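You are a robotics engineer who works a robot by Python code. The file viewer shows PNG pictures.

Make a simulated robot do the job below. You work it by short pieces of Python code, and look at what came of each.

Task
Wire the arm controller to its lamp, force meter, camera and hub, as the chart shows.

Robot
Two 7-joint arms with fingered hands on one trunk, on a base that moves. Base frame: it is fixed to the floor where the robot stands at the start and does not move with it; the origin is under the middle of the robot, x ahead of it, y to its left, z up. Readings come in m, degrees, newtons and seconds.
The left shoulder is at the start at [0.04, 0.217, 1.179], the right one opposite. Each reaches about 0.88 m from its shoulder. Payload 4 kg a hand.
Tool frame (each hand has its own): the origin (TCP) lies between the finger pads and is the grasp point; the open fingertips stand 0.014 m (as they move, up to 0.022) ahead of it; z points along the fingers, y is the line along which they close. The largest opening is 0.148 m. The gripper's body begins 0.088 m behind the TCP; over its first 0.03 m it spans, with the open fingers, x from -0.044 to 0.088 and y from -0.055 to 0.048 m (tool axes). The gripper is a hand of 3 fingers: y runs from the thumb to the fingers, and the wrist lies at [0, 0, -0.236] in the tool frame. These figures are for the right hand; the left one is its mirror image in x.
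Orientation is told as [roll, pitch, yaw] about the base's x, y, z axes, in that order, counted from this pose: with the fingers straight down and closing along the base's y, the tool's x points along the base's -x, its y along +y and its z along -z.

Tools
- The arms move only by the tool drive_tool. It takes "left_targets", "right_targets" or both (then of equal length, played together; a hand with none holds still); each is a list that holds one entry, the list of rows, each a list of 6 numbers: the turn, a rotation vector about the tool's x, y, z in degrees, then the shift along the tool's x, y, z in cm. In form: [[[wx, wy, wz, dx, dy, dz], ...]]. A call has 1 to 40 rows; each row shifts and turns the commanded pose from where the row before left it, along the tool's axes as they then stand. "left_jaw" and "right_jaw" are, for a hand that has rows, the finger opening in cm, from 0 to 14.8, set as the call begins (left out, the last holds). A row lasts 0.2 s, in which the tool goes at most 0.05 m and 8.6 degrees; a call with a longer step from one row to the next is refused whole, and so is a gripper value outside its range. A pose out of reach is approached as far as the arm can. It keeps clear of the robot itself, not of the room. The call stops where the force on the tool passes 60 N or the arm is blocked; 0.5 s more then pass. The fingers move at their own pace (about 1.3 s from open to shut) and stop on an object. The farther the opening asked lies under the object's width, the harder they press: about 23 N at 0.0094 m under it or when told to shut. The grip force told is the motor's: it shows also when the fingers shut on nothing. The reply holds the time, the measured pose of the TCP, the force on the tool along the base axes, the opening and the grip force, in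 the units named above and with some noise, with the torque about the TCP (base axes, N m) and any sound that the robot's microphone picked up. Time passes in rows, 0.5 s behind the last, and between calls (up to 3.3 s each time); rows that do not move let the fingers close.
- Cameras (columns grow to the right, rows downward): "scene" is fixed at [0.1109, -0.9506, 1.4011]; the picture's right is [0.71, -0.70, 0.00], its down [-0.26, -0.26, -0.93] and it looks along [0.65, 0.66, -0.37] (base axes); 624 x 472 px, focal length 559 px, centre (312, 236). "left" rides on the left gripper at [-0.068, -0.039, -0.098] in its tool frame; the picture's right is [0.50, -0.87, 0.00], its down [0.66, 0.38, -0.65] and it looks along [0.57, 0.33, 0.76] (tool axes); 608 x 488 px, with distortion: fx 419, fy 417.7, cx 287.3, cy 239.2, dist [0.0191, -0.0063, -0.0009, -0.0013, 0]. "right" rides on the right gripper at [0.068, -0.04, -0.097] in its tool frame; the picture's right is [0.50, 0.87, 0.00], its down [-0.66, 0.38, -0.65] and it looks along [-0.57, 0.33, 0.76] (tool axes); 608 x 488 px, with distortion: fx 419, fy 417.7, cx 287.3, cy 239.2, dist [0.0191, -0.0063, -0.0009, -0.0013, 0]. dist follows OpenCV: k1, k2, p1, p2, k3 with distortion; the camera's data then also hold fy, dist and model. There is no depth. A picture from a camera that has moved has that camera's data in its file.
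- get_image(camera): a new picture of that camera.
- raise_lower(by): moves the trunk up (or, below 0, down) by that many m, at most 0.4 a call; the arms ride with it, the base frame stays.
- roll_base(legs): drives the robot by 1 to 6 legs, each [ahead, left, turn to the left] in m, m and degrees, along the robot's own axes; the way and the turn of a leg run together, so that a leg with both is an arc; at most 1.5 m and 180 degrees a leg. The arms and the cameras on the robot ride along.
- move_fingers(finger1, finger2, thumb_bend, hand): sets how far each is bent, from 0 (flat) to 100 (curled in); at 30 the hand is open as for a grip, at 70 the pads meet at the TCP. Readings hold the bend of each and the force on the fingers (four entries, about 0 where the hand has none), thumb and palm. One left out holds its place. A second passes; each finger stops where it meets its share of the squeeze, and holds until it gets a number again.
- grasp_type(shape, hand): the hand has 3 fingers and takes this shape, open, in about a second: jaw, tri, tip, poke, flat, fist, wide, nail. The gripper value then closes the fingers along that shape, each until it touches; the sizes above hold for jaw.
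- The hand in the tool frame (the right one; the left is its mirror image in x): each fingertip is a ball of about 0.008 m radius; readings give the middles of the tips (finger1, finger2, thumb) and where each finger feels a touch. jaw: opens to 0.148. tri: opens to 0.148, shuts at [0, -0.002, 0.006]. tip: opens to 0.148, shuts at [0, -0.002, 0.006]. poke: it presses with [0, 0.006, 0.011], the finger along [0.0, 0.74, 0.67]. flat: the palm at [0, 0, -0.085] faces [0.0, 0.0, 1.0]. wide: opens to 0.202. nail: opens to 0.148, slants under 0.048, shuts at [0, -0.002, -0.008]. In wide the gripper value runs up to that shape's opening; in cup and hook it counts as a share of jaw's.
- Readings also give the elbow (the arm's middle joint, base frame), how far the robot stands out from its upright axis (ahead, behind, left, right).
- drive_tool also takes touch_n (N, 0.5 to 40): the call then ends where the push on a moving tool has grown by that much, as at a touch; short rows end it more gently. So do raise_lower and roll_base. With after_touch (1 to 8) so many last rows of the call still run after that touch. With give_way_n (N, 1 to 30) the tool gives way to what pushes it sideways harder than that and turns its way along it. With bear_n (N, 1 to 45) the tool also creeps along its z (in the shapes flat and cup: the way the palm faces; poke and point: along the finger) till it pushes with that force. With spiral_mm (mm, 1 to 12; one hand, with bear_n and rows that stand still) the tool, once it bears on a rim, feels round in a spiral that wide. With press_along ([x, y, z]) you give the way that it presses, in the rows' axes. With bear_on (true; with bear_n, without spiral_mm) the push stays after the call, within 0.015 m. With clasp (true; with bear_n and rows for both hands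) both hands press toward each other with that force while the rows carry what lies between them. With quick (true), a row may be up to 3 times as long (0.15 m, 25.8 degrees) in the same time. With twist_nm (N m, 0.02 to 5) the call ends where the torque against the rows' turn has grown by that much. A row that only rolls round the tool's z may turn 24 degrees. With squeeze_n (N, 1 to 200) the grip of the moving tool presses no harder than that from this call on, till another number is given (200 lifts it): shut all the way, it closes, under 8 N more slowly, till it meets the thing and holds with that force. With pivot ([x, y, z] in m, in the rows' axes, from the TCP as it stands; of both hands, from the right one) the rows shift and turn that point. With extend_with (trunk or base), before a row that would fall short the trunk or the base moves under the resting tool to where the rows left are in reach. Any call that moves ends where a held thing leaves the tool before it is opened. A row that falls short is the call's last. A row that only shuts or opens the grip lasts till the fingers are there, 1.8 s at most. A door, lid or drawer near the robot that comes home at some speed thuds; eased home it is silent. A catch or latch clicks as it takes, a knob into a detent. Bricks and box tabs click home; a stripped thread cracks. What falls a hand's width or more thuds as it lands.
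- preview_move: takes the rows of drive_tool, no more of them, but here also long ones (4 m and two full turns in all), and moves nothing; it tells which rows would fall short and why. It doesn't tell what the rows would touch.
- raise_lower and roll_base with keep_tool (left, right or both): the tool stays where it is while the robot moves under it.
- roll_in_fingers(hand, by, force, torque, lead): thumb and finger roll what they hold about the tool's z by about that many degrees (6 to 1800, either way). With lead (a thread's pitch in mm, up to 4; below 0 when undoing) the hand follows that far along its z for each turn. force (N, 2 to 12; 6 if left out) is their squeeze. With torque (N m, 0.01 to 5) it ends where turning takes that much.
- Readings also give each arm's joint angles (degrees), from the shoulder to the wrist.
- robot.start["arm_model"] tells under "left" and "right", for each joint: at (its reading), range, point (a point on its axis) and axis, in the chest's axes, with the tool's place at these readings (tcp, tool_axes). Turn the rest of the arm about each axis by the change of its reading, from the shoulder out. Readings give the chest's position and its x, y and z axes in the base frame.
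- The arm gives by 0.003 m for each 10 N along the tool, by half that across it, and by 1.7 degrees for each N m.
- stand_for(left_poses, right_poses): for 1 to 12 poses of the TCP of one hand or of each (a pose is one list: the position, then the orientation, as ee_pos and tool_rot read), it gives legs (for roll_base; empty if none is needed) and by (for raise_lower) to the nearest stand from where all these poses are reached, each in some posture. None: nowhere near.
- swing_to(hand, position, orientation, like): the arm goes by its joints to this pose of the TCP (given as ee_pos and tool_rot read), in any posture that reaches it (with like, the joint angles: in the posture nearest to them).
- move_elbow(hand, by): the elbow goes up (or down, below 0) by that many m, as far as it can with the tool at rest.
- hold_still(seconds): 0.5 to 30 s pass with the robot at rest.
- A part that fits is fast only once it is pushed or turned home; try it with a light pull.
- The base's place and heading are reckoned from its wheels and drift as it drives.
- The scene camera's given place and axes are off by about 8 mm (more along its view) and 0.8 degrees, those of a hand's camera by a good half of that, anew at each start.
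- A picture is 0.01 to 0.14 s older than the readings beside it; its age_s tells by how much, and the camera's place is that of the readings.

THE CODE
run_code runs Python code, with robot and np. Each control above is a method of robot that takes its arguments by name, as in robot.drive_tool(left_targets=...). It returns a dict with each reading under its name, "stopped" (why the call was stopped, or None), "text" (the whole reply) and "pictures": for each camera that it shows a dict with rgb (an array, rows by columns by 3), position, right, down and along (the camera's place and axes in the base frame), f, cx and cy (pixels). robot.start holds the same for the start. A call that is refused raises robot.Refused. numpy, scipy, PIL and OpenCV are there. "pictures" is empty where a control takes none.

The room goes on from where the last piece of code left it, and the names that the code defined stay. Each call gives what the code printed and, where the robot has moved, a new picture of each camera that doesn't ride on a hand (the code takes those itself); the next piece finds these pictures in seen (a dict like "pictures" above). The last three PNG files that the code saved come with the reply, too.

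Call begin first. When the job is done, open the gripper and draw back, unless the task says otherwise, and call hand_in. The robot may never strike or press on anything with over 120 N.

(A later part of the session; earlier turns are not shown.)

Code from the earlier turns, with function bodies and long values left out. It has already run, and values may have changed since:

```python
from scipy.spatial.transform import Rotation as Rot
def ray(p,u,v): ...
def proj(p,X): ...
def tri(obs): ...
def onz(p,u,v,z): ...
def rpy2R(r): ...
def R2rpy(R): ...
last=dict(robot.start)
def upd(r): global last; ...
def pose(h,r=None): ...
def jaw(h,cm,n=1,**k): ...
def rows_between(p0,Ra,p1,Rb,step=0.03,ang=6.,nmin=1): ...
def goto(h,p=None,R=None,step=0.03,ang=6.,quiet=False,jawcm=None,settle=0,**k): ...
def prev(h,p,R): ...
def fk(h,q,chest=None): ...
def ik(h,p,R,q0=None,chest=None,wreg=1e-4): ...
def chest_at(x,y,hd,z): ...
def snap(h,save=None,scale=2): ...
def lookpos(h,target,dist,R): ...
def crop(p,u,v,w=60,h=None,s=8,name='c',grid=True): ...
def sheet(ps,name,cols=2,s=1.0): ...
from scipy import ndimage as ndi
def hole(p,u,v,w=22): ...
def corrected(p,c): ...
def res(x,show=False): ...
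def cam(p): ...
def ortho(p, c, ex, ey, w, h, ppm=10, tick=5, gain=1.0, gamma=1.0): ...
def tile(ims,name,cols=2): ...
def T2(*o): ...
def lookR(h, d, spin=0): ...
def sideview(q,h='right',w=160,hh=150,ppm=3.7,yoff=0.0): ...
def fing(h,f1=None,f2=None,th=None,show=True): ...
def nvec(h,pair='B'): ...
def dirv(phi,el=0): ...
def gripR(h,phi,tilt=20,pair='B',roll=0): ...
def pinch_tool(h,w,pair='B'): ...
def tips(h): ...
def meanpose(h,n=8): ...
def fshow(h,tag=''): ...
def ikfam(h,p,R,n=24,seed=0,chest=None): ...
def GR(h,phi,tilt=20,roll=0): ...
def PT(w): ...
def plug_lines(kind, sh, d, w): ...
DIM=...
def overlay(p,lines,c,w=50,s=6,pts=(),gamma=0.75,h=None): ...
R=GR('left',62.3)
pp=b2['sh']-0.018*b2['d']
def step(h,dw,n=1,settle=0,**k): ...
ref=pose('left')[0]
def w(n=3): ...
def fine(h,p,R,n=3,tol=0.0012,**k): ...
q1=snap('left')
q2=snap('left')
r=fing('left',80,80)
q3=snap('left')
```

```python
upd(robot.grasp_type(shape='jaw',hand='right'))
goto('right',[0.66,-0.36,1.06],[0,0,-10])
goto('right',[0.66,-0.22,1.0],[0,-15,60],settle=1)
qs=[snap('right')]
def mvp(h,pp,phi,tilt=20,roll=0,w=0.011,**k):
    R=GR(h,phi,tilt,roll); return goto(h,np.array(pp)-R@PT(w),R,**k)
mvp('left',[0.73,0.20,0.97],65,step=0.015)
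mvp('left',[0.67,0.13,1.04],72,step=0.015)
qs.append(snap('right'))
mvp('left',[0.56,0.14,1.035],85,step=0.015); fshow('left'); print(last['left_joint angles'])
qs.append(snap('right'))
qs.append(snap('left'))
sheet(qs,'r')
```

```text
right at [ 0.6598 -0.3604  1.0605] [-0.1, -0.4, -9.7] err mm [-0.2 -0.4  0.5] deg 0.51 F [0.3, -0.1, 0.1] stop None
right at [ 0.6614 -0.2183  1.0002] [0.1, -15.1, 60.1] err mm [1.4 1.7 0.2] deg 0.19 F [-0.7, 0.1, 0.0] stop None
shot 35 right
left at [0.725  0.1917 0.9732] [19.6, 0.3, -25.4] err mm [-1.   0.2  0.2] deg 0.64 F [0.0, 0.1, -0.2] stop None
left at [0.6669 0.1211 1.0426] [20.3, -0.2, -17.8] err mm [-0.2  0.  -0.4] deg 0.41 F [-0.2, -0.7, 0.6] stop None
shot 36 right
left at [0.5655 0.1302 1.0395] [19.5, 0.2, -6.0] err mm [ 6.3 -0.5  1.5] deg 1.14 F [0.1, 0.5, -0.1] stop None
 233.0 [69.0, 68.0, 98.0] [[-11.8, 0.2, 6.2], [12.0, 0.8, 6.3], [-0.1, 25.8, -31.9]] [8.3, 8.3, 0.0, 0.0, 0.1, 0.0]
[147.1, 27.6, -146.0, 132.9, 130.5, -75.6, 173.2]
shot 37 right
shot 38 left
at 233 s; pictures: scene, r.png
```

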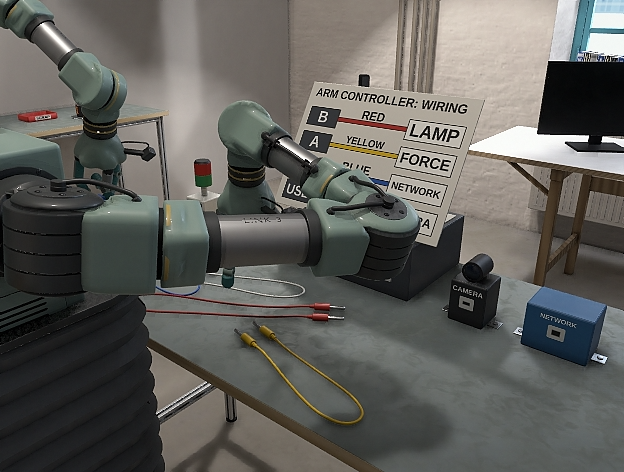

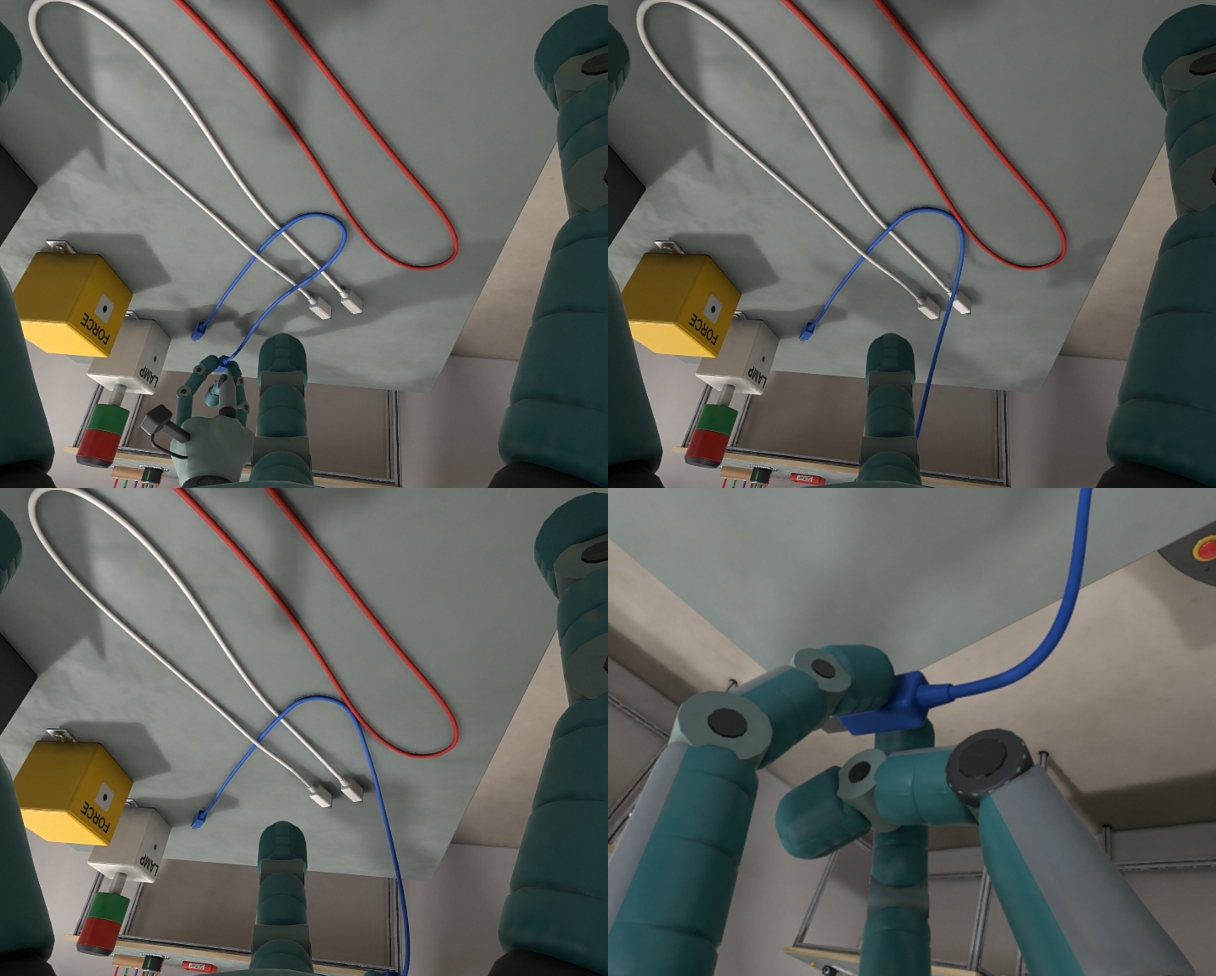

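```python
mvp('left',[0.54,0.21,0.97],80,step=0.015)
mvp('left',[0.545,0.27,0.885],75,step=0.015)
r=mvp('left',[0.545,0.272,0.857],75,step=0.002,touch_n=2)
print(tips('left'))
q1=snap('left')
fing('left',60,60)
q2=snap('left')
goto('left',pose('left')[0]+[0,0,0.035],step=0.01)
q3=snap('left');q4=snap('right')
sheet([q1,q2,q3,q4],'r')
```

```text
left at [0.565  0.1373 1.0359] [19.5, 0.2, -6.0] err mm [ 26.6 -63.5  62.9] deg 4.04 F [-0.3, 1.0, -0.3] stop None
left at [0.5646 0.1444 1.0267] [19.1, 0.5, -7.0] err mm [  22.  -116.5  138.7] deg 8.07 F [-0.1, -0.9, 0.8] stop None
left at [0.5609 0.1842 0.978 ] [18.1, 1.5, -10.5] err mm [ 18.3 -78.7 118. ] deg 5.13 F [-0.5, 1.3, 0.2] stop None
[[0.5727 0.1842 0.9719]
 [0.5495 0.1891 0.9726]
 [0.5649 0.1982 1.0171]]
shot 39 left
left bend [60.0, 60.0, 96.0] tips [[-23.0, 12.7, 6.0], [22.8, 12.8, 6.2], [0.3, 25.8, -31.4]] ff [0.0, 0.0, 0.1, 0.0, 0.0, 0.0] grip 0.1 F [-0.1, 0.4, -0.6] 
shot 40 left
left at [0.5609 0.1834 1.013 ] [17.9, 1.5, -10.5] err mm [ 0.1 -0.6 -0.2] deg 0.25 F [-0.2, -1.0, -0.6] stop None
shot 41 left
shot 42 right
at 245 s; pictures: scene, r.png
```

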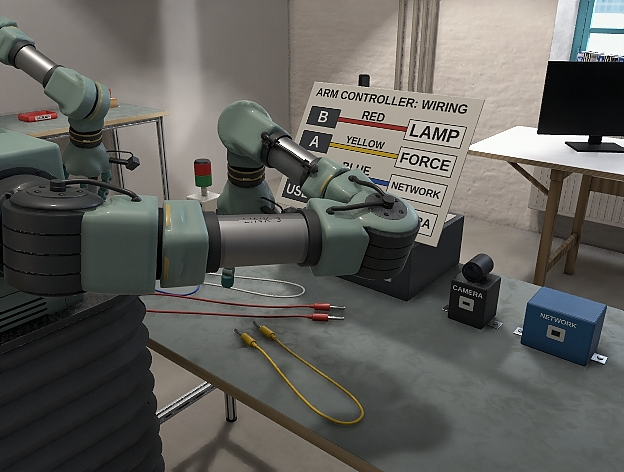

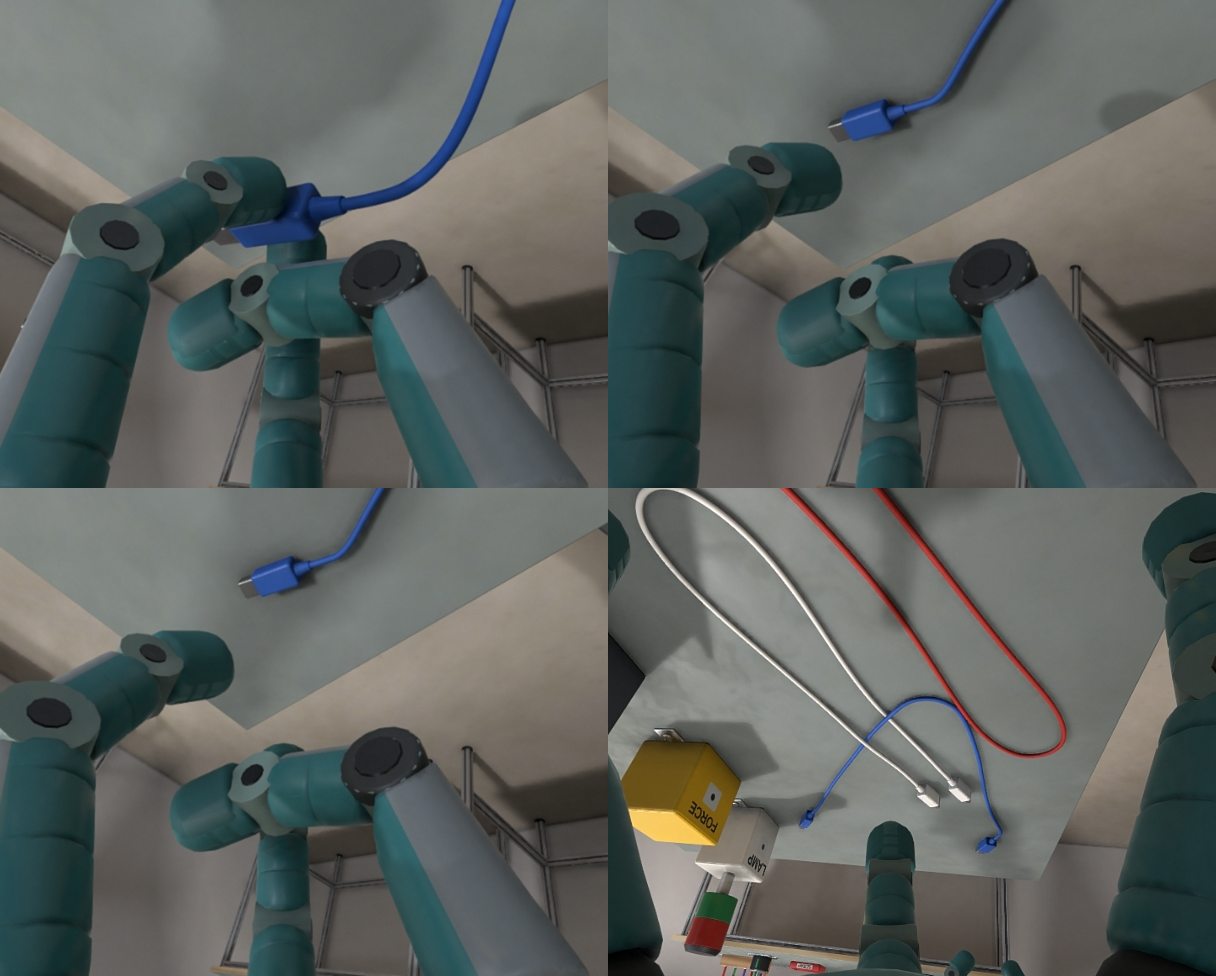

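```python
r=upd(robot.hold_still(seconds=0.5));print(r['left_joint angles'],r['left_elbow'],r['chest position'])
_goto=goto
class Short(Exception): pass
def extra(r):
    keys=('left_','right_','time','trunk','robot x','stands','chest','left joints','right joints')
    return [l for l in r['text'].split('\n') if not l.startswith(keys)]
def goto(h,p=None,R=None,**k):
    r=_goto(h,p,R,**k)
    ex=extra(r)
    if ex and not r['stopped']: print('  >>',ex)
    if p is not None and not (r['stopped'] and 'touch_n' in k and 'changed by as much' in r['stopped']):
        e=np.linalg.norm(pose(h)[0]-np.array(p))
        if e>0.005 or r['stopped']: raise Short(f'{h} short by {e:.4f} {r["stopped"]} q={r[h+"_joint angles"]}')
    return r
mvp('left',[0.60,0.22,1.01],30,step=0.015); print(last['left_joint angles'],last['left_elbow'])
```

```text
[141.3, 43.2, -143.6, 134.0, 124.1, -87.4, 171.0] [0.4089, 0.3091, 1.3762] [0.231, -0.167, 1.1738]
left at [0.5918 0.2156 1.012 ] [19.8, 0.2, -60.2] err mm [-0.1  0.3 -1. ] deg 0.35 F [0.4, 0.1, 0.0] stop None
[129.2, 67.1, -122.9, 136.0, 113.1, -98.9, 120.4] [0.3454, 0.3921, 1.2654]
at 248 s; pictures: scene
```

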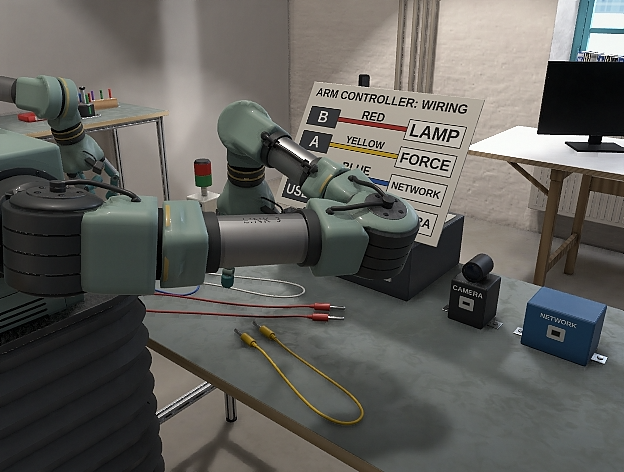

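```python
from scipy.optimize import minimize
from scipy.spatial import ConvexHull
def cmask(rgb,col):
    a=rgb.astype(float);r,g,b=a[...,0],a[...,1],a[...,2];s=r+g+b+15
    sg=lambda x:1/(1+np.exp(-np.clip(x,-30,30)))
    teal=sg(((g-r)/s-0.07)*80)*sg((0.06-(b-g)/s)*80)
    if col=='blue': m=sg(((b-g)/s-0.07)*60)
    elif col=='red': m=sg(((r-g)/s-0.14)*40)
    elif col=='yellow': m=sg((((r+g)/2-b)/s-0.15)*40)
    else: m=None
    return m,1-teal
def body_pts(kind,sh,d,w):
    D=DIM[kind];w=w-d*(d@w);w=w/np.linalg.norm(w);t=np.cross(d,w)
    if kind=='ban':
        q=np.arange(16)*np.pi/8;ring=D['W']/2*(np.outer(np.cos(q),w)+np.outer(np.sin(q),t))
        return np.vstack([sh+ring,sh-d*D['L']+ring])
    e=0.0003
    return np.array([sh-d*s+w*i*(D['W']/2-e)+t*j*(D['T']/2-e) for s in(e,D['L']-e) for i in(1,-1) for j in(1,-1)])
def sdf(uv,X):
    eq=ConvexHull(uv).equations
    return (X@eq[:,:2].T+eq[:,2]).max(1)
def relief_pts(kind,sh,d):
    D=DIM[kind];w=np.cross(d,[0.3,0.2,1]);w/=np.linalg.norm(w);t=np.cross(d,w);q=np.arange(8)*np.pi/4
    ring=np.outer(np.cos(q),w)+np.outer(np.sin(q),t)
    return np.vstack([sh-d*D['L']+ring*0.0038,sh-d*(D['L']+0.012)+ring*0.003])
def frame_of(phi,el,roll):
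    d=dirv(phi,el);l=dirv(phi+90);up=np.cross(d,l)
    return d,l*np.cos(np.radians(roll))+up*np.sin(np.radians(roll))
def fitplug(col,ids,sh,phi,roll=0,el=0,free='xyp',thr=None,show='a',s=6,w=50,offs=None):
    kind=col if col in DIM else 'ban'; data=[]
    x0=np.r_[np.array(sh)*1000,phi,el,roll].astype(float)
    idx=['xyzper'.index(c) for c in free]
    def prep(x):
        data.clear(); d,wv=frame_of(*x[3:]); c=x[:3]/1000-d*0.018
        for i in ids:
            q=cam(i);u,v=proj(q,c);dist=np.linalg.norm(c-q['position']);ww=int(419*0.032/dist)
            u0,u1,v0,v1=max(0,int(u-ww)),min(608,int(u+ww)),max(0,int(v-ww)),min(488,int(v+ww))
            rgb=q['rgb'][v0:v1,u0:u1];m,val=cmask(rgb,col)
            if m is None:
                g=rgb.astype(float).mean(2); t=thr or np.percentile(g,65)+14
                m=1/(1+np.exp(-(g-t)/4))
            vv,uu=np.mgrid[v0:v1,u0:u1]
            data.append((q,np.c_[uu.ravel(),vv.ravel()].astype(float),((m-0.5)*val).ravel(),ww))
    def cost(y,soft):
        x=x0.copy();x[idx]=y;d,wv=frame_of(*x[3:]);p=x[:3]/1000;c=0
        B=body_pts(kind,p,d,wv);Rl=relief_pts(kind,p,d)
        for q,X,m,ww in data:
            sd=np.minimum(sdf(proj(q,B),X),sdf(proj(q,Rl),X))
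            c-=(m/(1+np.exp(np.clip(sd/soft,-30,30)))).sum()/ww**2
        return c
    for soft,sz in((2.0,4),(0.5,1)):
        prep(x0); y=x0[idx]
        sc=np.array([1,1,1,3,3,5.])[idx]*sz
        o=minimize(cost,y,args=(soft,),method='Nelder-Mead',options=dict(initial_simplex=np.vstack([y,y+np.diag(sc)]),xatol=0.05,fatol=1e-5,maxfev=500))
        x0[idx]=o.x
    d,wv=frame_of(*x0[3:]);p=x0[:3]/1000
    print(col,'sh',p,'phi,el,roll',x0[3:].round(1),'score',round(o.fun/len(ids),3))
    ims=[overlay(i,plug_lines(kind,p,d,wv),p-0.008*d,w=w,s=s) for i in ids]
    if show: tile(ims,show,cols=2 if s*w>200 else 3)
    return dict(sh=p,d=d,w=wv,phi=x0[3],el=x0[4],roll=x0[5],col=col,kind=kind,ims=ims)
DIM['white'].update(L=0.030,W=0.016,T=0.011,n=0.009)
w1=fitplug('white',[3,4,5],[0.634,0.131,0.8585],124,90,free='xyzp',show=None,s=4)
w2=fitplug('white',[3,4,5],[0.6005,0.1085,0.8585],124,90,free='xyzp',show=None,s=4)
tile(w1['ims']+w2['ims'],'a',3)
print(onz(cam(40),243,127,0.856),onz(cam(41),252,97,0.856))
b2=fitplug('blue',[40,41],onz(cam(40),236,127,0.856),60,0,free='xyzpr',show='b')
```

```text
white sh [0.6346 0.1306 0.8604] phi,el,roll [123.9   0.   90. ] score -0.132
white sh [0.6017 0.1087 0.8606] phi,el,roll [123.4   0.   90. ] score -0.198
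[0.5576 0.2658 0.856 ] [0.5591 0.2703 0.856 ]
blue sh [0.5602 0.262  0.8622] phi,el,roll [75.3  0.  -7.4] score -0.323
at 248 s; pictures: a.png, b.png
```

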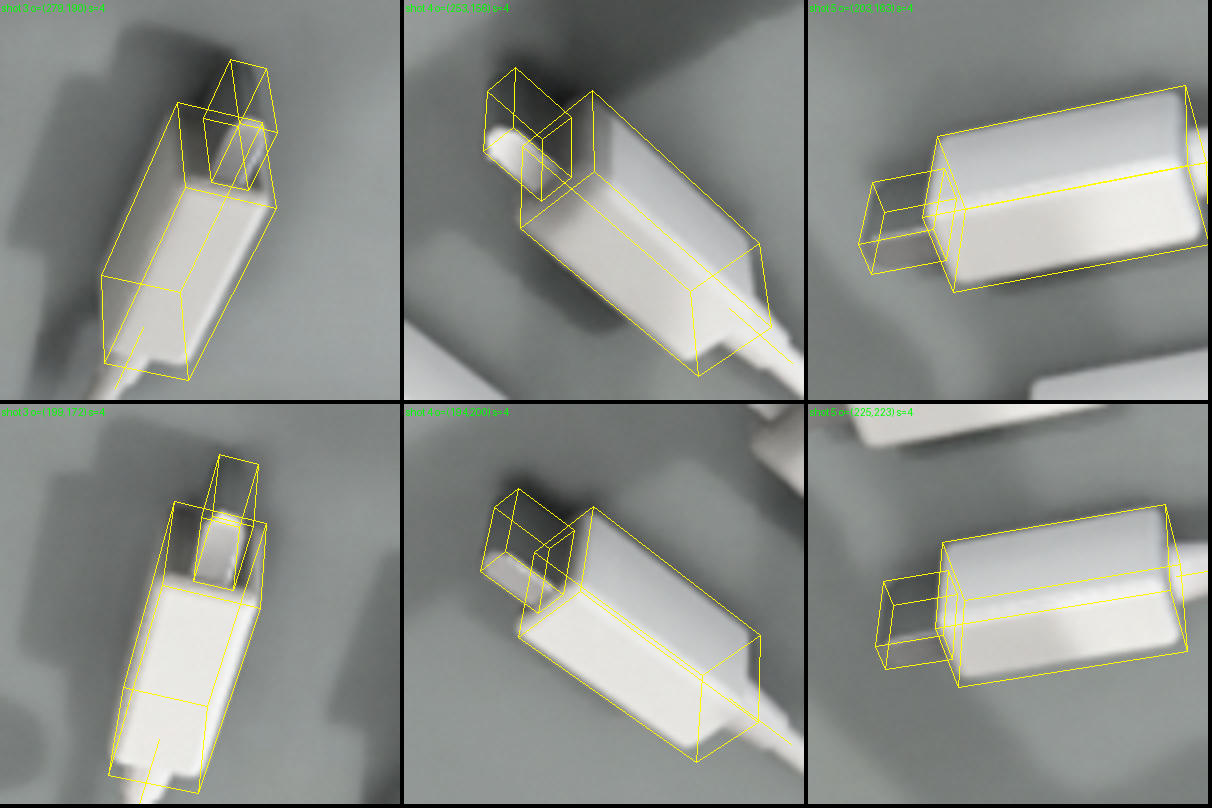

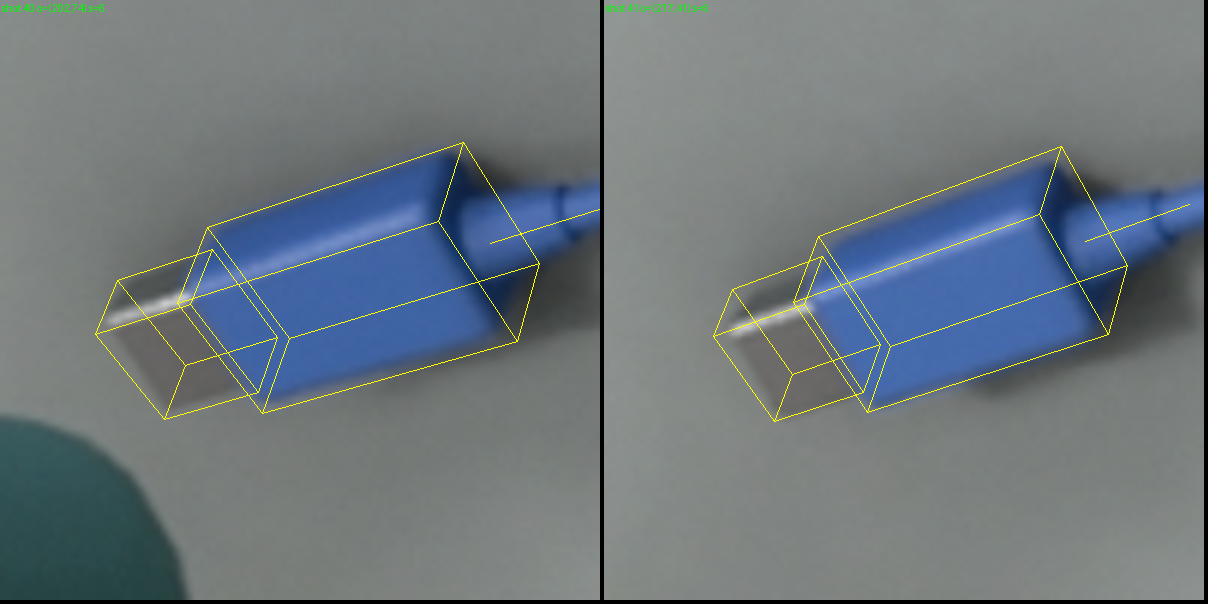

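```python
DIM['white'].update(L=0.029,W=0.015,T=0.0105,n=0.009)
mvp('left',[0.62,0.36,1.05],0,step=0.02)
upd(robot.grasp_type(shape='jaw',hand='left'))
Rl=lookR('left',dirv(-80,-40)); pl=lookpos('left',[0.64,0.115,0.86],0.32,Rl); print(pl,R2rpy(Rl))
print(prev('left',pl,Rl))
goto('left',pl,Rl); print(last['left_joint angles'],last['left_elbow'])
def shape2(h,f=60,th=95):
    fing(h,50,50,th,show=False); fing(h,f,f,show=False); fshow(h,h)
shape2('right',56)
pp=w1['sh']-0.016*w1['d']
mvp('right',[0.66,0.0,0.96],124)
mvp('right',[pp[0],pp[1],0.90],124,settle=1); print(last['right_joint angles'],last['right_elbow'])
qr=snap('right');ql=snap('left')
sheet([qr,ql],'r')
w1=fitplug('white',[qr['id'],ql['id']],w1['sh'],124,90,free='xyzp')
```

```text
left at [0.6102 0.3603 1.0542] [20.1, -0.3, -89.9] err mm [-0.4  0.3  1.2] deg 0.33 F [0.1, 0.9, 0.5] stop None
[0.6148 0.2637 0.9826] [  4.6381   7.9121 130.5132]
every row is in reach
left fingertips at the last pose, as now bent (base frame): [[0.545, 0.289, 0.971], [0.63, 0.189, 0.99], [0.677, 0.312, 0.971]]
left at [0.6163 0.2648 0.9822] [4.8, 7.9, 130.3] err mm [ 1.5  1.1 -0.4] deg 0.29 F [0.3, -0.2, -0.5] stop None
[109.8, 71.2, -107.3, 106.0, 134.9, -101.2, -81.5] [0.3479, 0.4023, 1.2121]
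right 260.7 [56.0, 56.0, 96.0] [[29.6, 17.5, 5.9], [-30.0, 17.1, 6.3], [0.3, 24.4, -29.2]] [0.1, 0.1, 0.1, 0.0, 0.0, 0.0]
right at [ 0.6642 -0.0089  0.9627] [20.3, 0.1, 33.8] err mm [-1.  -1.1 -0.3] deg 0.37 F [-0.1, -0.3, 0.2] stop None
right at [0.649  0.1111 0.9023] [19.9, -0.3, 34.3] err mm [ 0.2  1.6 -0.7] deg 0.44 F [0.9, 0.0, 0.0] stop None
[74.5, -14.2, -73.8, 63.5, 113.2, -103.7, -11.5] [0.6123, -0.2253, 1.0882]
shot 43 right
shot 44 left
white sh [0.6348 0.134  0.864 ] phi,el,roll [120.9   0.   90. ] score -0.078
at 264 s; pictures: scene, r.png, a.png
```

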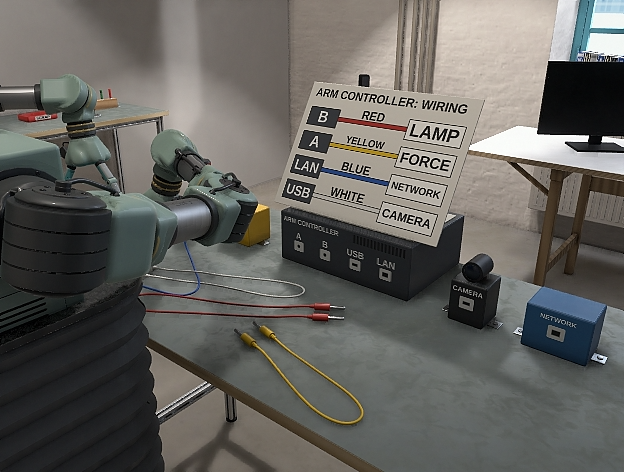

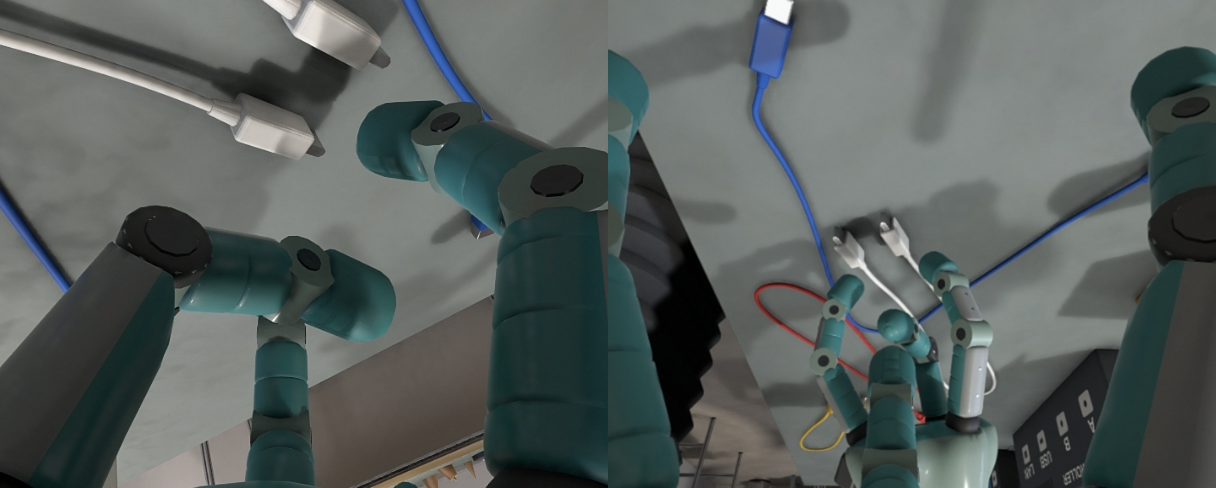

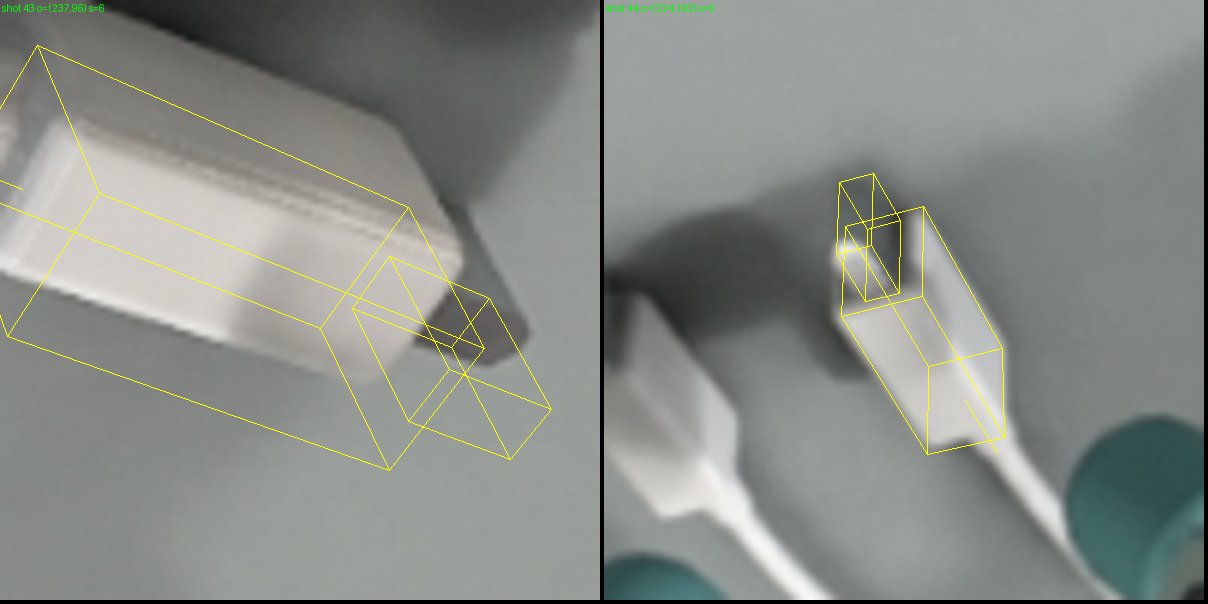

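```python
_cm=cmask
def cmask(rgb,col):
    m,val=_cm(rgb,col)
    if col=='white':
        a=ndi.gaussian_filter(rgb.astype(float),(0.6,0.6,0));g=a.mean(2);c=(a[...,0]-a[...,1])/(g+10)
        ok=val>0.5;c0=np.percentile(c[ok],35);sg=lambda x:1/(1+np.exp(-np.clip(x,-30,30)))
        gt=np.percentile(g[ok&(c<c0+0.015)],90)
        m=np.maximum(sg((c-c0-0.04)/0.008)*sg((g-75)/5),sg((g-gt-18)/4))
    return m,val
w1=fitplug('white',[qr['id'],ql['id']],[0.6346,0.1306,0.858],124,90,free='xyzp',s=5,w=60)
def topple(h,pl,side=-1,ztip=0.8675,travel=0.021,phi=None,back=0.015):
    # side -1: tip it to its right, +1: to its left
    phi=pl['phi'] if phi is None else phi
    R=GR(h,phi,20); l=dirv(phi+90)
    T=np.array(last[h+'_fingertips'])[:2]; T=T[np.argmax((T@R.T)@l*-side)]
    c=pl['sh']-back*pl['d']; c[2]=ztip
    p0=c-side*l*0.0165-R@T
    goto(h,p0+[0,0,0.015],R,step=0.01)
    goto(h,p0,R,step=0.004,touch_n=3); print(tips(h))
    r=goto(h,p0+side*l*travel,R,step=0.002,touch_n=6); print(tips(h))
    goto(h,pose(h)[0]+[0,0,0.03],R,step=0.01)
topple('right',w1)
qr=snap('right');ql=snap('left')
sheet([qr,ql],'r')
```

```text
white sh [0.6333 0.1304 0.8609] phi,el,roll [124.5   0.   90. ] score -0.15
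right at [0.6639 0.1108 0.8832] [20.2, 0.1, 34.4] err mm [0.9 0.6 1.1] deg 0.23 F [0.3, 0.7, 0.1] stop None
right at [0.6621 0.1086 0.8673] [19.8, 0.0, 34.3] err mm [-0.9 -1.6  0.2] deg 0.25 F [-0.4, -0.5, 0.1] stop None
[[0.6272 0.1072 0.8677]
 [0.6766 0.1406 0.8672]
 [0.6545 0.1192 0.903 ]]
right at [0.6811 0.1233 0.8677] [19.8, 0.1, 34.3] err mm [0.7 1.2 0.6] deg 0.27 F [-0.1, -1.5, 3.5] stop None
[[0.6483 0.1211 0.8672]
 [0.6956 0.1553 0.8675]
 [0.6735 0.134  0.9034]]
right at [0.6811 0.1226 0.897 ] [20.1, 0.2, 34.2] err mm [ 0.  -0.7 -0.7] deg 0.34 F [0.0, -0.4, 1.1] stop None
shot 45 right
shot 46 left
at 271 s; pictures: scene, a.png, r.png
```

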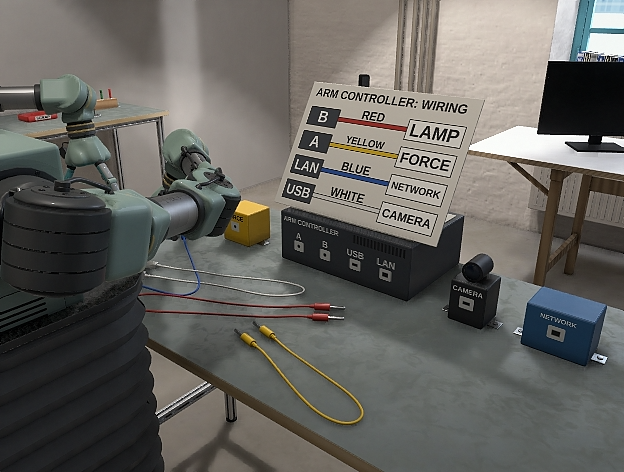

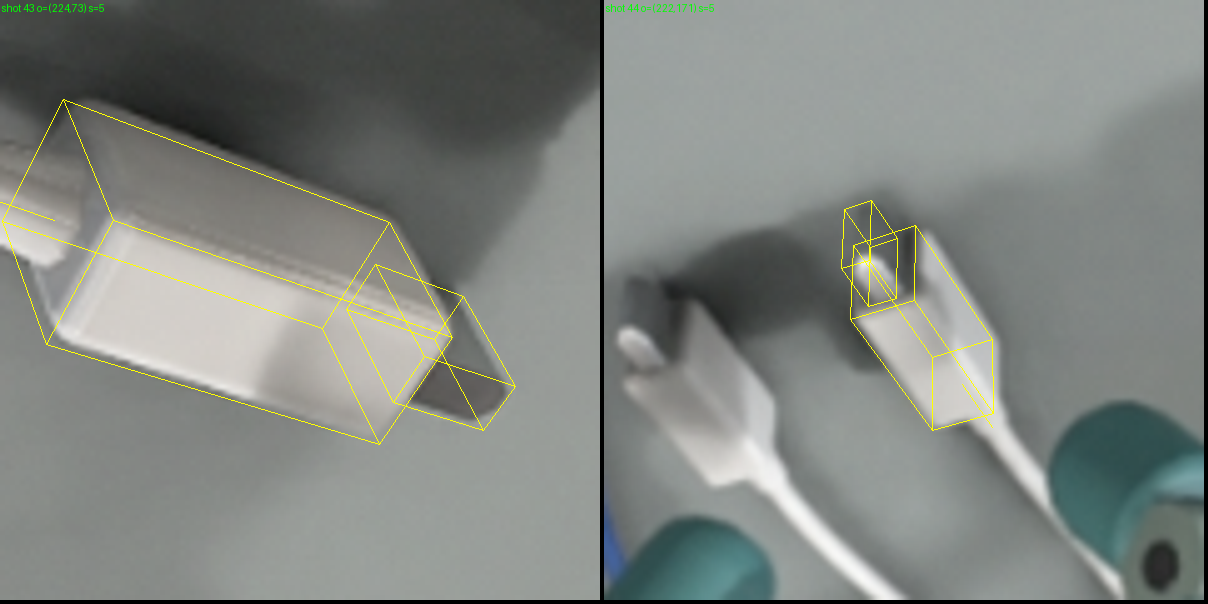

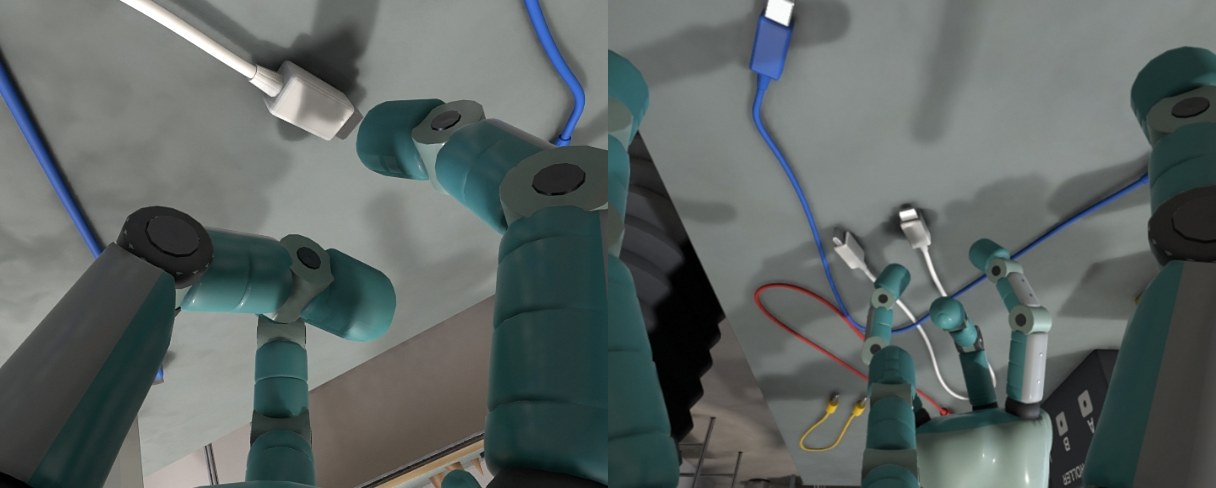

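```python
X,e=tri([(cam(qr),341,120),(cam(ql),301,219)]);print(X,e)
w1=fitplug('white',[qr['id'],ql['id']],X,115,0,free='xyzpr',s=5,w=60)
```

```text
[0.6488 0.1406 0.859 ] [0.001 0.001]
white sh [0.6478 0.1428 0.8572] phi,el,roll [119.    0.   20.4] score -0.197
at 271 s; pictures: a.png
```

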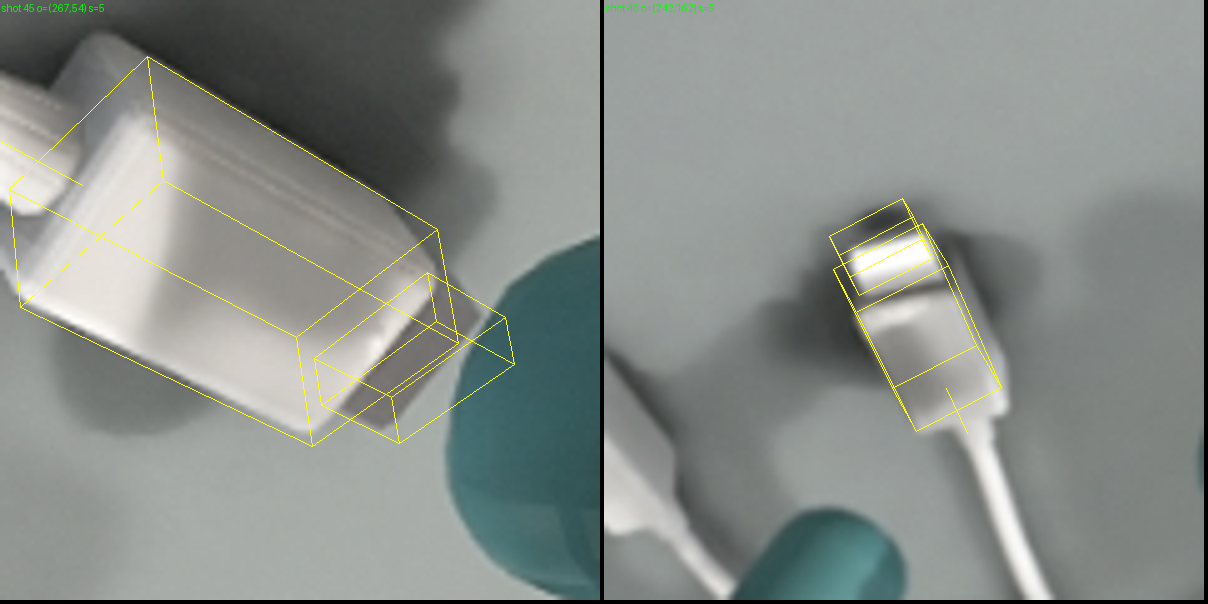

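```python
w1=fitplug('white',[qr['id'],ql['id']],X,119,0,free='xyzpe',s=5,w=60)
```

```text
white sh [0.6479 0.1427 0.857 ] phi,el,roll [119.1   1.1   0. ] score -0.19
at 271 s; pictures: a.png
```

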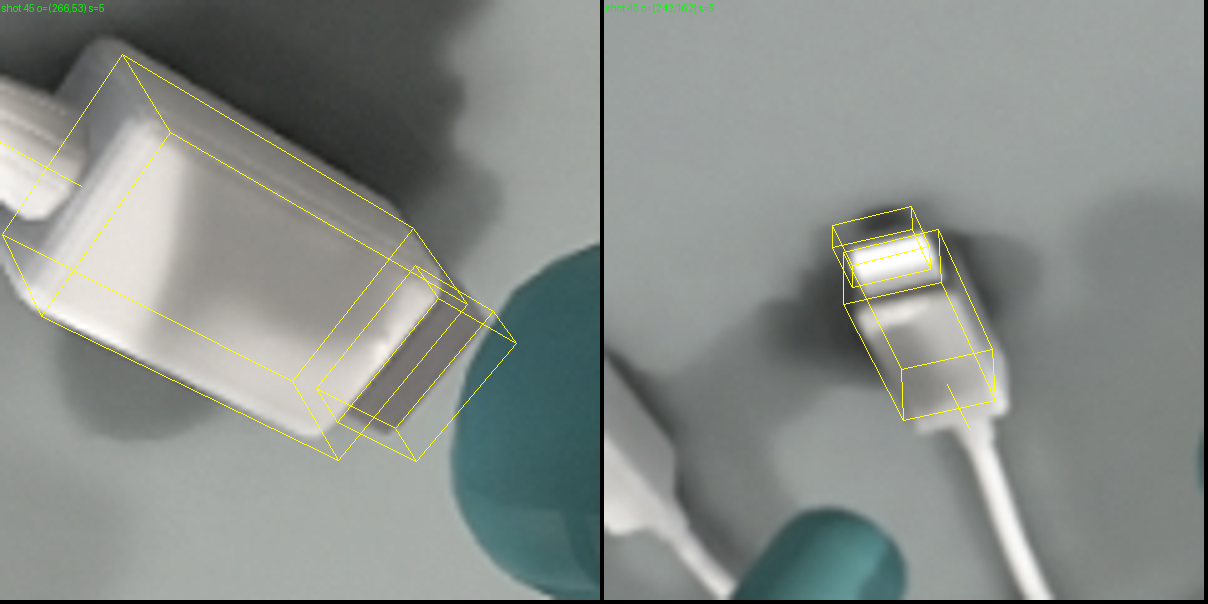

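```python
def pick(h,sh,phi,back=0.019,w=0.015,tilt=20,open_=59,lift=0.03,zmin=0.855):
    R=GR(h,phi,tilt); pp=np.array(sh,float)-back*dirv(phi)
    fing(h,open_,open_,show=False)
    off=R@np.array([0,(w/2+0.006)/0.866*0.5,0.006])
    pp[2]=0.885; goto(h,pp-off,R,step=0.02,quiet=True)
    pp[2]=0.866; fine(h,pp-off,R,step=0.006,n=3,tol=0.0015)
    pp[2]=zmin; r=goto(h,pp-off,R,step=0.001,touch_n=3)
    print(tips(h)[:2],r.get(h+'_touch'))
    r=fing(h,74,74); print(r.get(h+'_touch'),tips(h)[:2])
    if lift:
        goto(h,pose(h)[0]+[0,0,lift],R,step=0.004); fshow(h); print(last.get(h+'_touch'))
pick('right',[0.6488,0.1409,0.857],119)
qr=snap('right');ql=snap('left')
sheet([qr,ql],'r')
tile([overlay(q,[],tips('right')[:2].mean(0),w=w_,s=s_) for q,w_,s_ in((qr,100,3),(ql,50,6))],'a')
```

```text
right fine [0.6635 0.1167 0.8683] err [ 0.9  0.6 -0.7] 0.25 F [-0.3, 1.6, 0.0] q [  71.  -15.  -74.   59.  107. -100.  -13.] 
right at [0.6617 0.1159 0.8616] [20.2, -0.1, 29.1] err mm [-0.9 -0.2  3.6] deg 0.25 F [-0.1, 0.2, 1.0] stop stopped in row 11 (right hand): the force on the tool changed by as much as was asked; the commanded pose now lies on the row's line, as far along as the tool got
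[[0.6333 0.1181 0.8611]
 [0.675  0.1418 0.861 ]] None
right bend [64.0, 69.0, 96.0] tips [[16.0, 8.8, 7.2], [-10.7, 3.1, 4.0], [0.3, 24.4, -29.2]] ff [10.9, 5.7, 0.1, 0.1, 0.0, 0.0] grip 8.4 F [-1.5, 1.0, 5.8] 
[[0.0154, 0.0067, 0.0121], [-0.0063, 0.0049, 0.0087], None] [[0.6409 0.1199 0.8596]
 [0.6674 0.1273 0.8606]]
right at [0.6619 0.1155 0.8902] [19.5, 0.0, 28.9] err mm [ 1.8 -2.8 -3.1] deg 0.51 F [0.6, 0.7, 0.8] stop None
 281.2 [64.0, 68.0, 96.0] [[17.7, 5.9, 7.3], [-11.3, 3.7, 4.9], [0.3, 24.4, -29.2]] [5.1, 5.1, 0.1, 0.1, 0.0, 0.0]
[[0.0111, 0.0063, 0.0067], [-0.0053, 0.0044, 0.007], None]
shot 47 right
shot 48 left
at 282 s; pictures: scene, r.png, a.png
```

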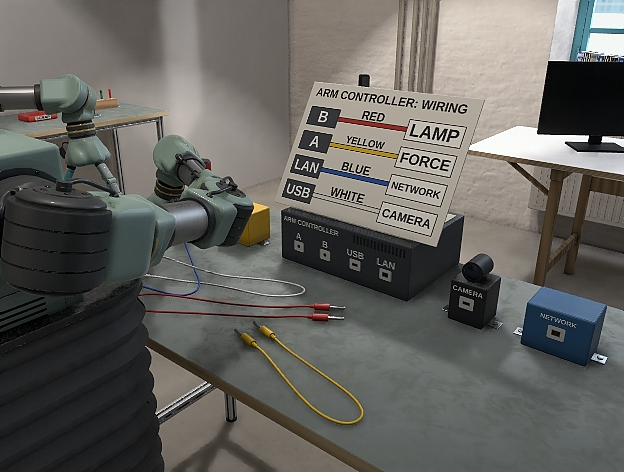

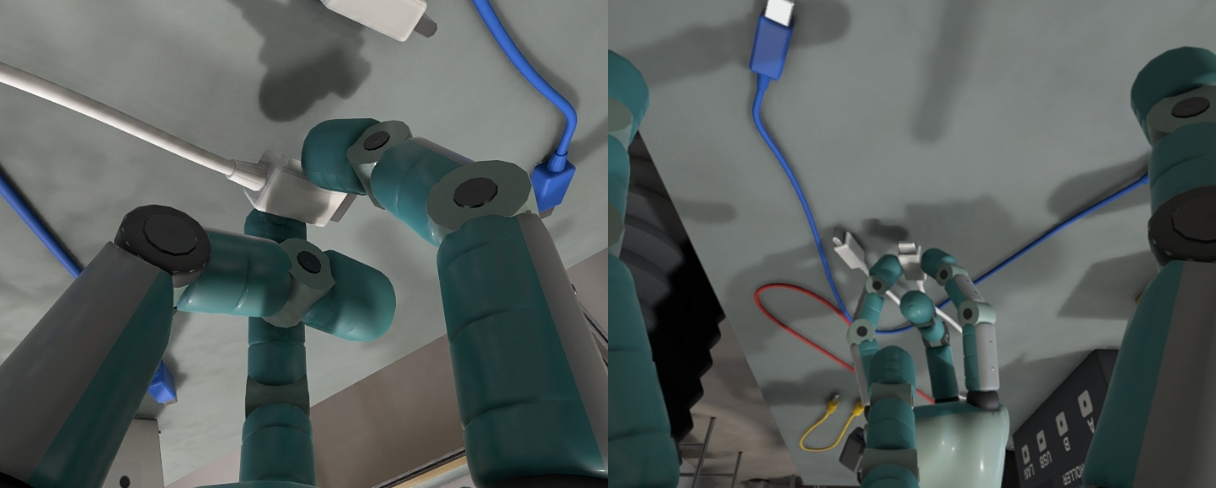

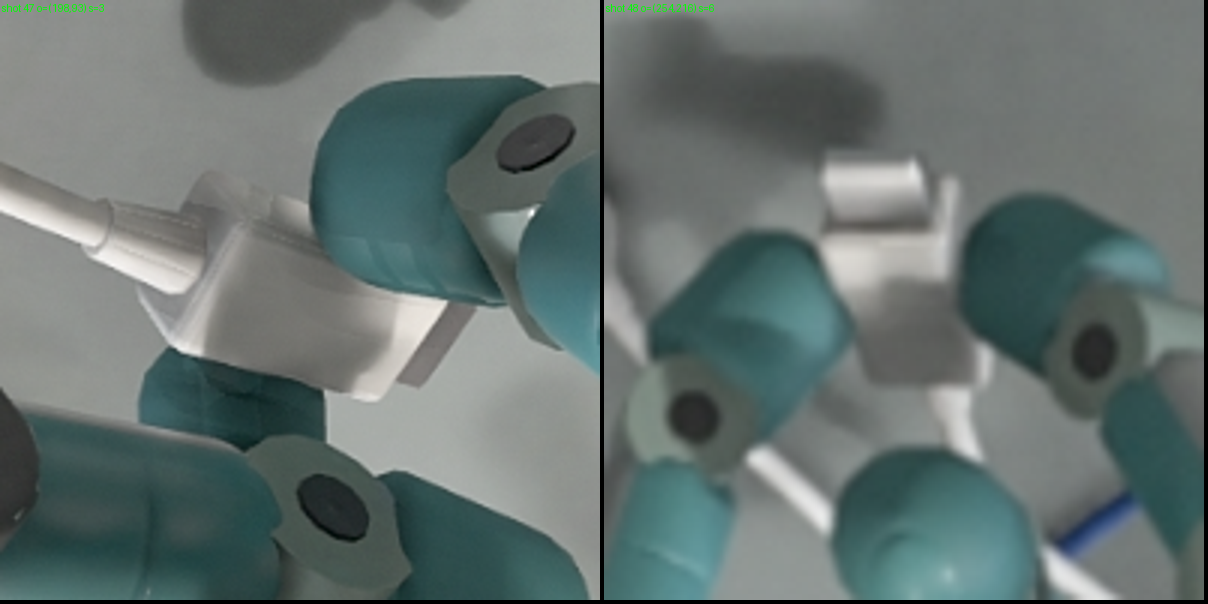

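```python
R=GR('right',119,20)
r=goto('right',pose('right')[0]-[0,0,0.033],R,step=0.002,touch_n=2); print(tips('right')[:2])
assert tips('right')[:2,2].min()<0.866
fing('right',60,60)
goto('right',pose('right')[0]+[0,0,0.02],R,step=0.01,settle=1)
qr=snap('right');ql=snap('left')
c=tips('right')[:2].mean(0)
tile([overlay(q,plug_lines('white',np.array([0.6488,0.1409,0.8575]),dirv(119),dirv(209)),np.array([0.652,0.135,0.857]),w=w_,s=s_) for q,w_,s_ in((qr,75,4),(ql,50,6))],'a')
```

```text
right at [0.6622 0.1156 0.8644] [20.0, 0.2, 29.0] err mm [0.3 0.1 7.2] deg 0.2 F [0.3, 0.7, -0.8] stop stopped in row 16 (right hand): the force on the tool changed by as much as was asked; the commanded pose now lies on the row's line, as far along as the tool got
[[0.6428 0.114  0.8596]
 [0.6696 0.1256 0.861 ]]
right bend [60.0, 60.0, 95.0] tips [[23.4, 12.7, 6.2], [-23.2, 12.7, 6.0], [0.3, 24.4, -29.2]] ff [0.0, 0.1, 0.0, 0.0, 0.0, 0.0] grip 0.1 F [-0.7, -0.9, 0.1] 
right at [0.662  0.116  0.8845] [19.9, 0.4, 29.0] err mm [ 0.1  0.3 -0.3] deg 0.41 F [0.9, 0.0, -0.4] stop None
shot 49 right
shot 50 left
at 287 s; pictures: scene, a.png
```

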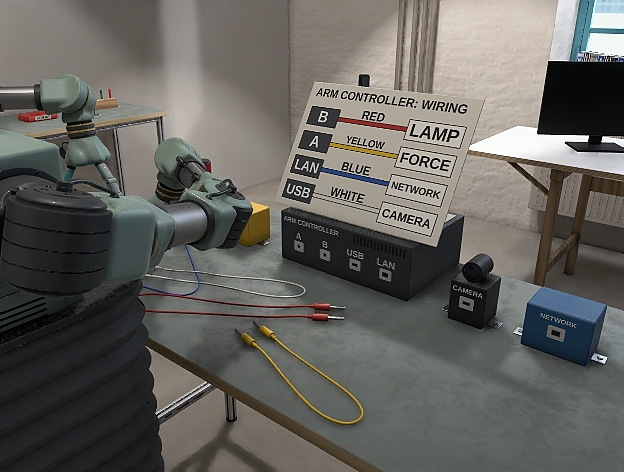

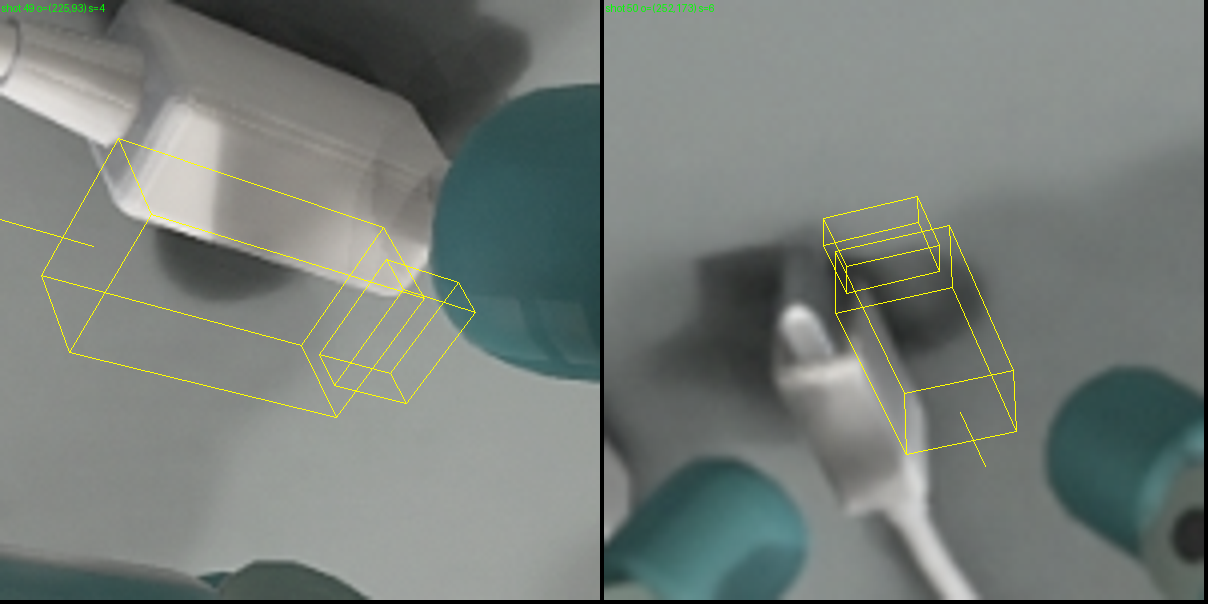

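```python
w1=fitplug('white',[qr['id'],ql['id']],[0.638,0.132,0.860],122,90,free='xyp',s=5,w=60,show='b')
fing('right',56,56)
topple('right',w1,ztip=0.8685,travel=0.022)
qr=snap('right');ql=snap('left')
c=np.array([0.655,0.130,0.863])
tile([ortho(q,c,dirv(29),dirv(119),70,70,8,gamma=0.8) for q in(qr,ql)],'a')
```

```text
white sh [0.6406 0.129  0.86  ] phi,el,roll [117.4   0.   90. ] score -0.081
right bend [56.0, 56.0, 96.0] tips [[28.9, 16.4, 5.9], [-28.5, 17.3, 6.1], [0.3, 24.4, -29.2]] ff [0.0, 0.0, 0.1, 0.0, 0.0, 0.0] grip 0.1 F [-0.7, 0.3, -0.1] 
right at [0.6669 0.1072 0.8825] [20.0, -0.3, 27.3] err mm [ 0.4  1.3 -0.9] deg 0.31 F [0.0, 0.7, -0.9] stop None
right at [0.6667 0.1054 0.8694] [20.0, -0.1, 27.4] err mm [ 0.2 -0.5  1. ] deg 0.1 F [0.0, 0.4, 0.4] stop None
[[0.633  0.1076 0.8694]
 [0.6836 0.1348 0.8696]
 [0.6604 0.1167 0.9052]]
right at [0.6861 0.1154 0.8695] [20.0, 0.0, 27.4] err mm [ 0.1 -0.6  1.1] deg 0.0 F [-1.1, 0.1, 0.7] stop None
[[0.6524 0.1176 0.8696]
 [0.703  0.1448 0.8697]
 [0.6799 0.1268 0.9053]]
right at [0.6852 0.1163 0.8979] [20.0, 0.0, 27.4] err mm [-0.9  0.9 -1.6] deg 0.0 F [-0.6, -0.4, -0.3] stop None
shot 51 right
shot 52 left
at 294 s; pictures: scene, b.png, a.png
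```

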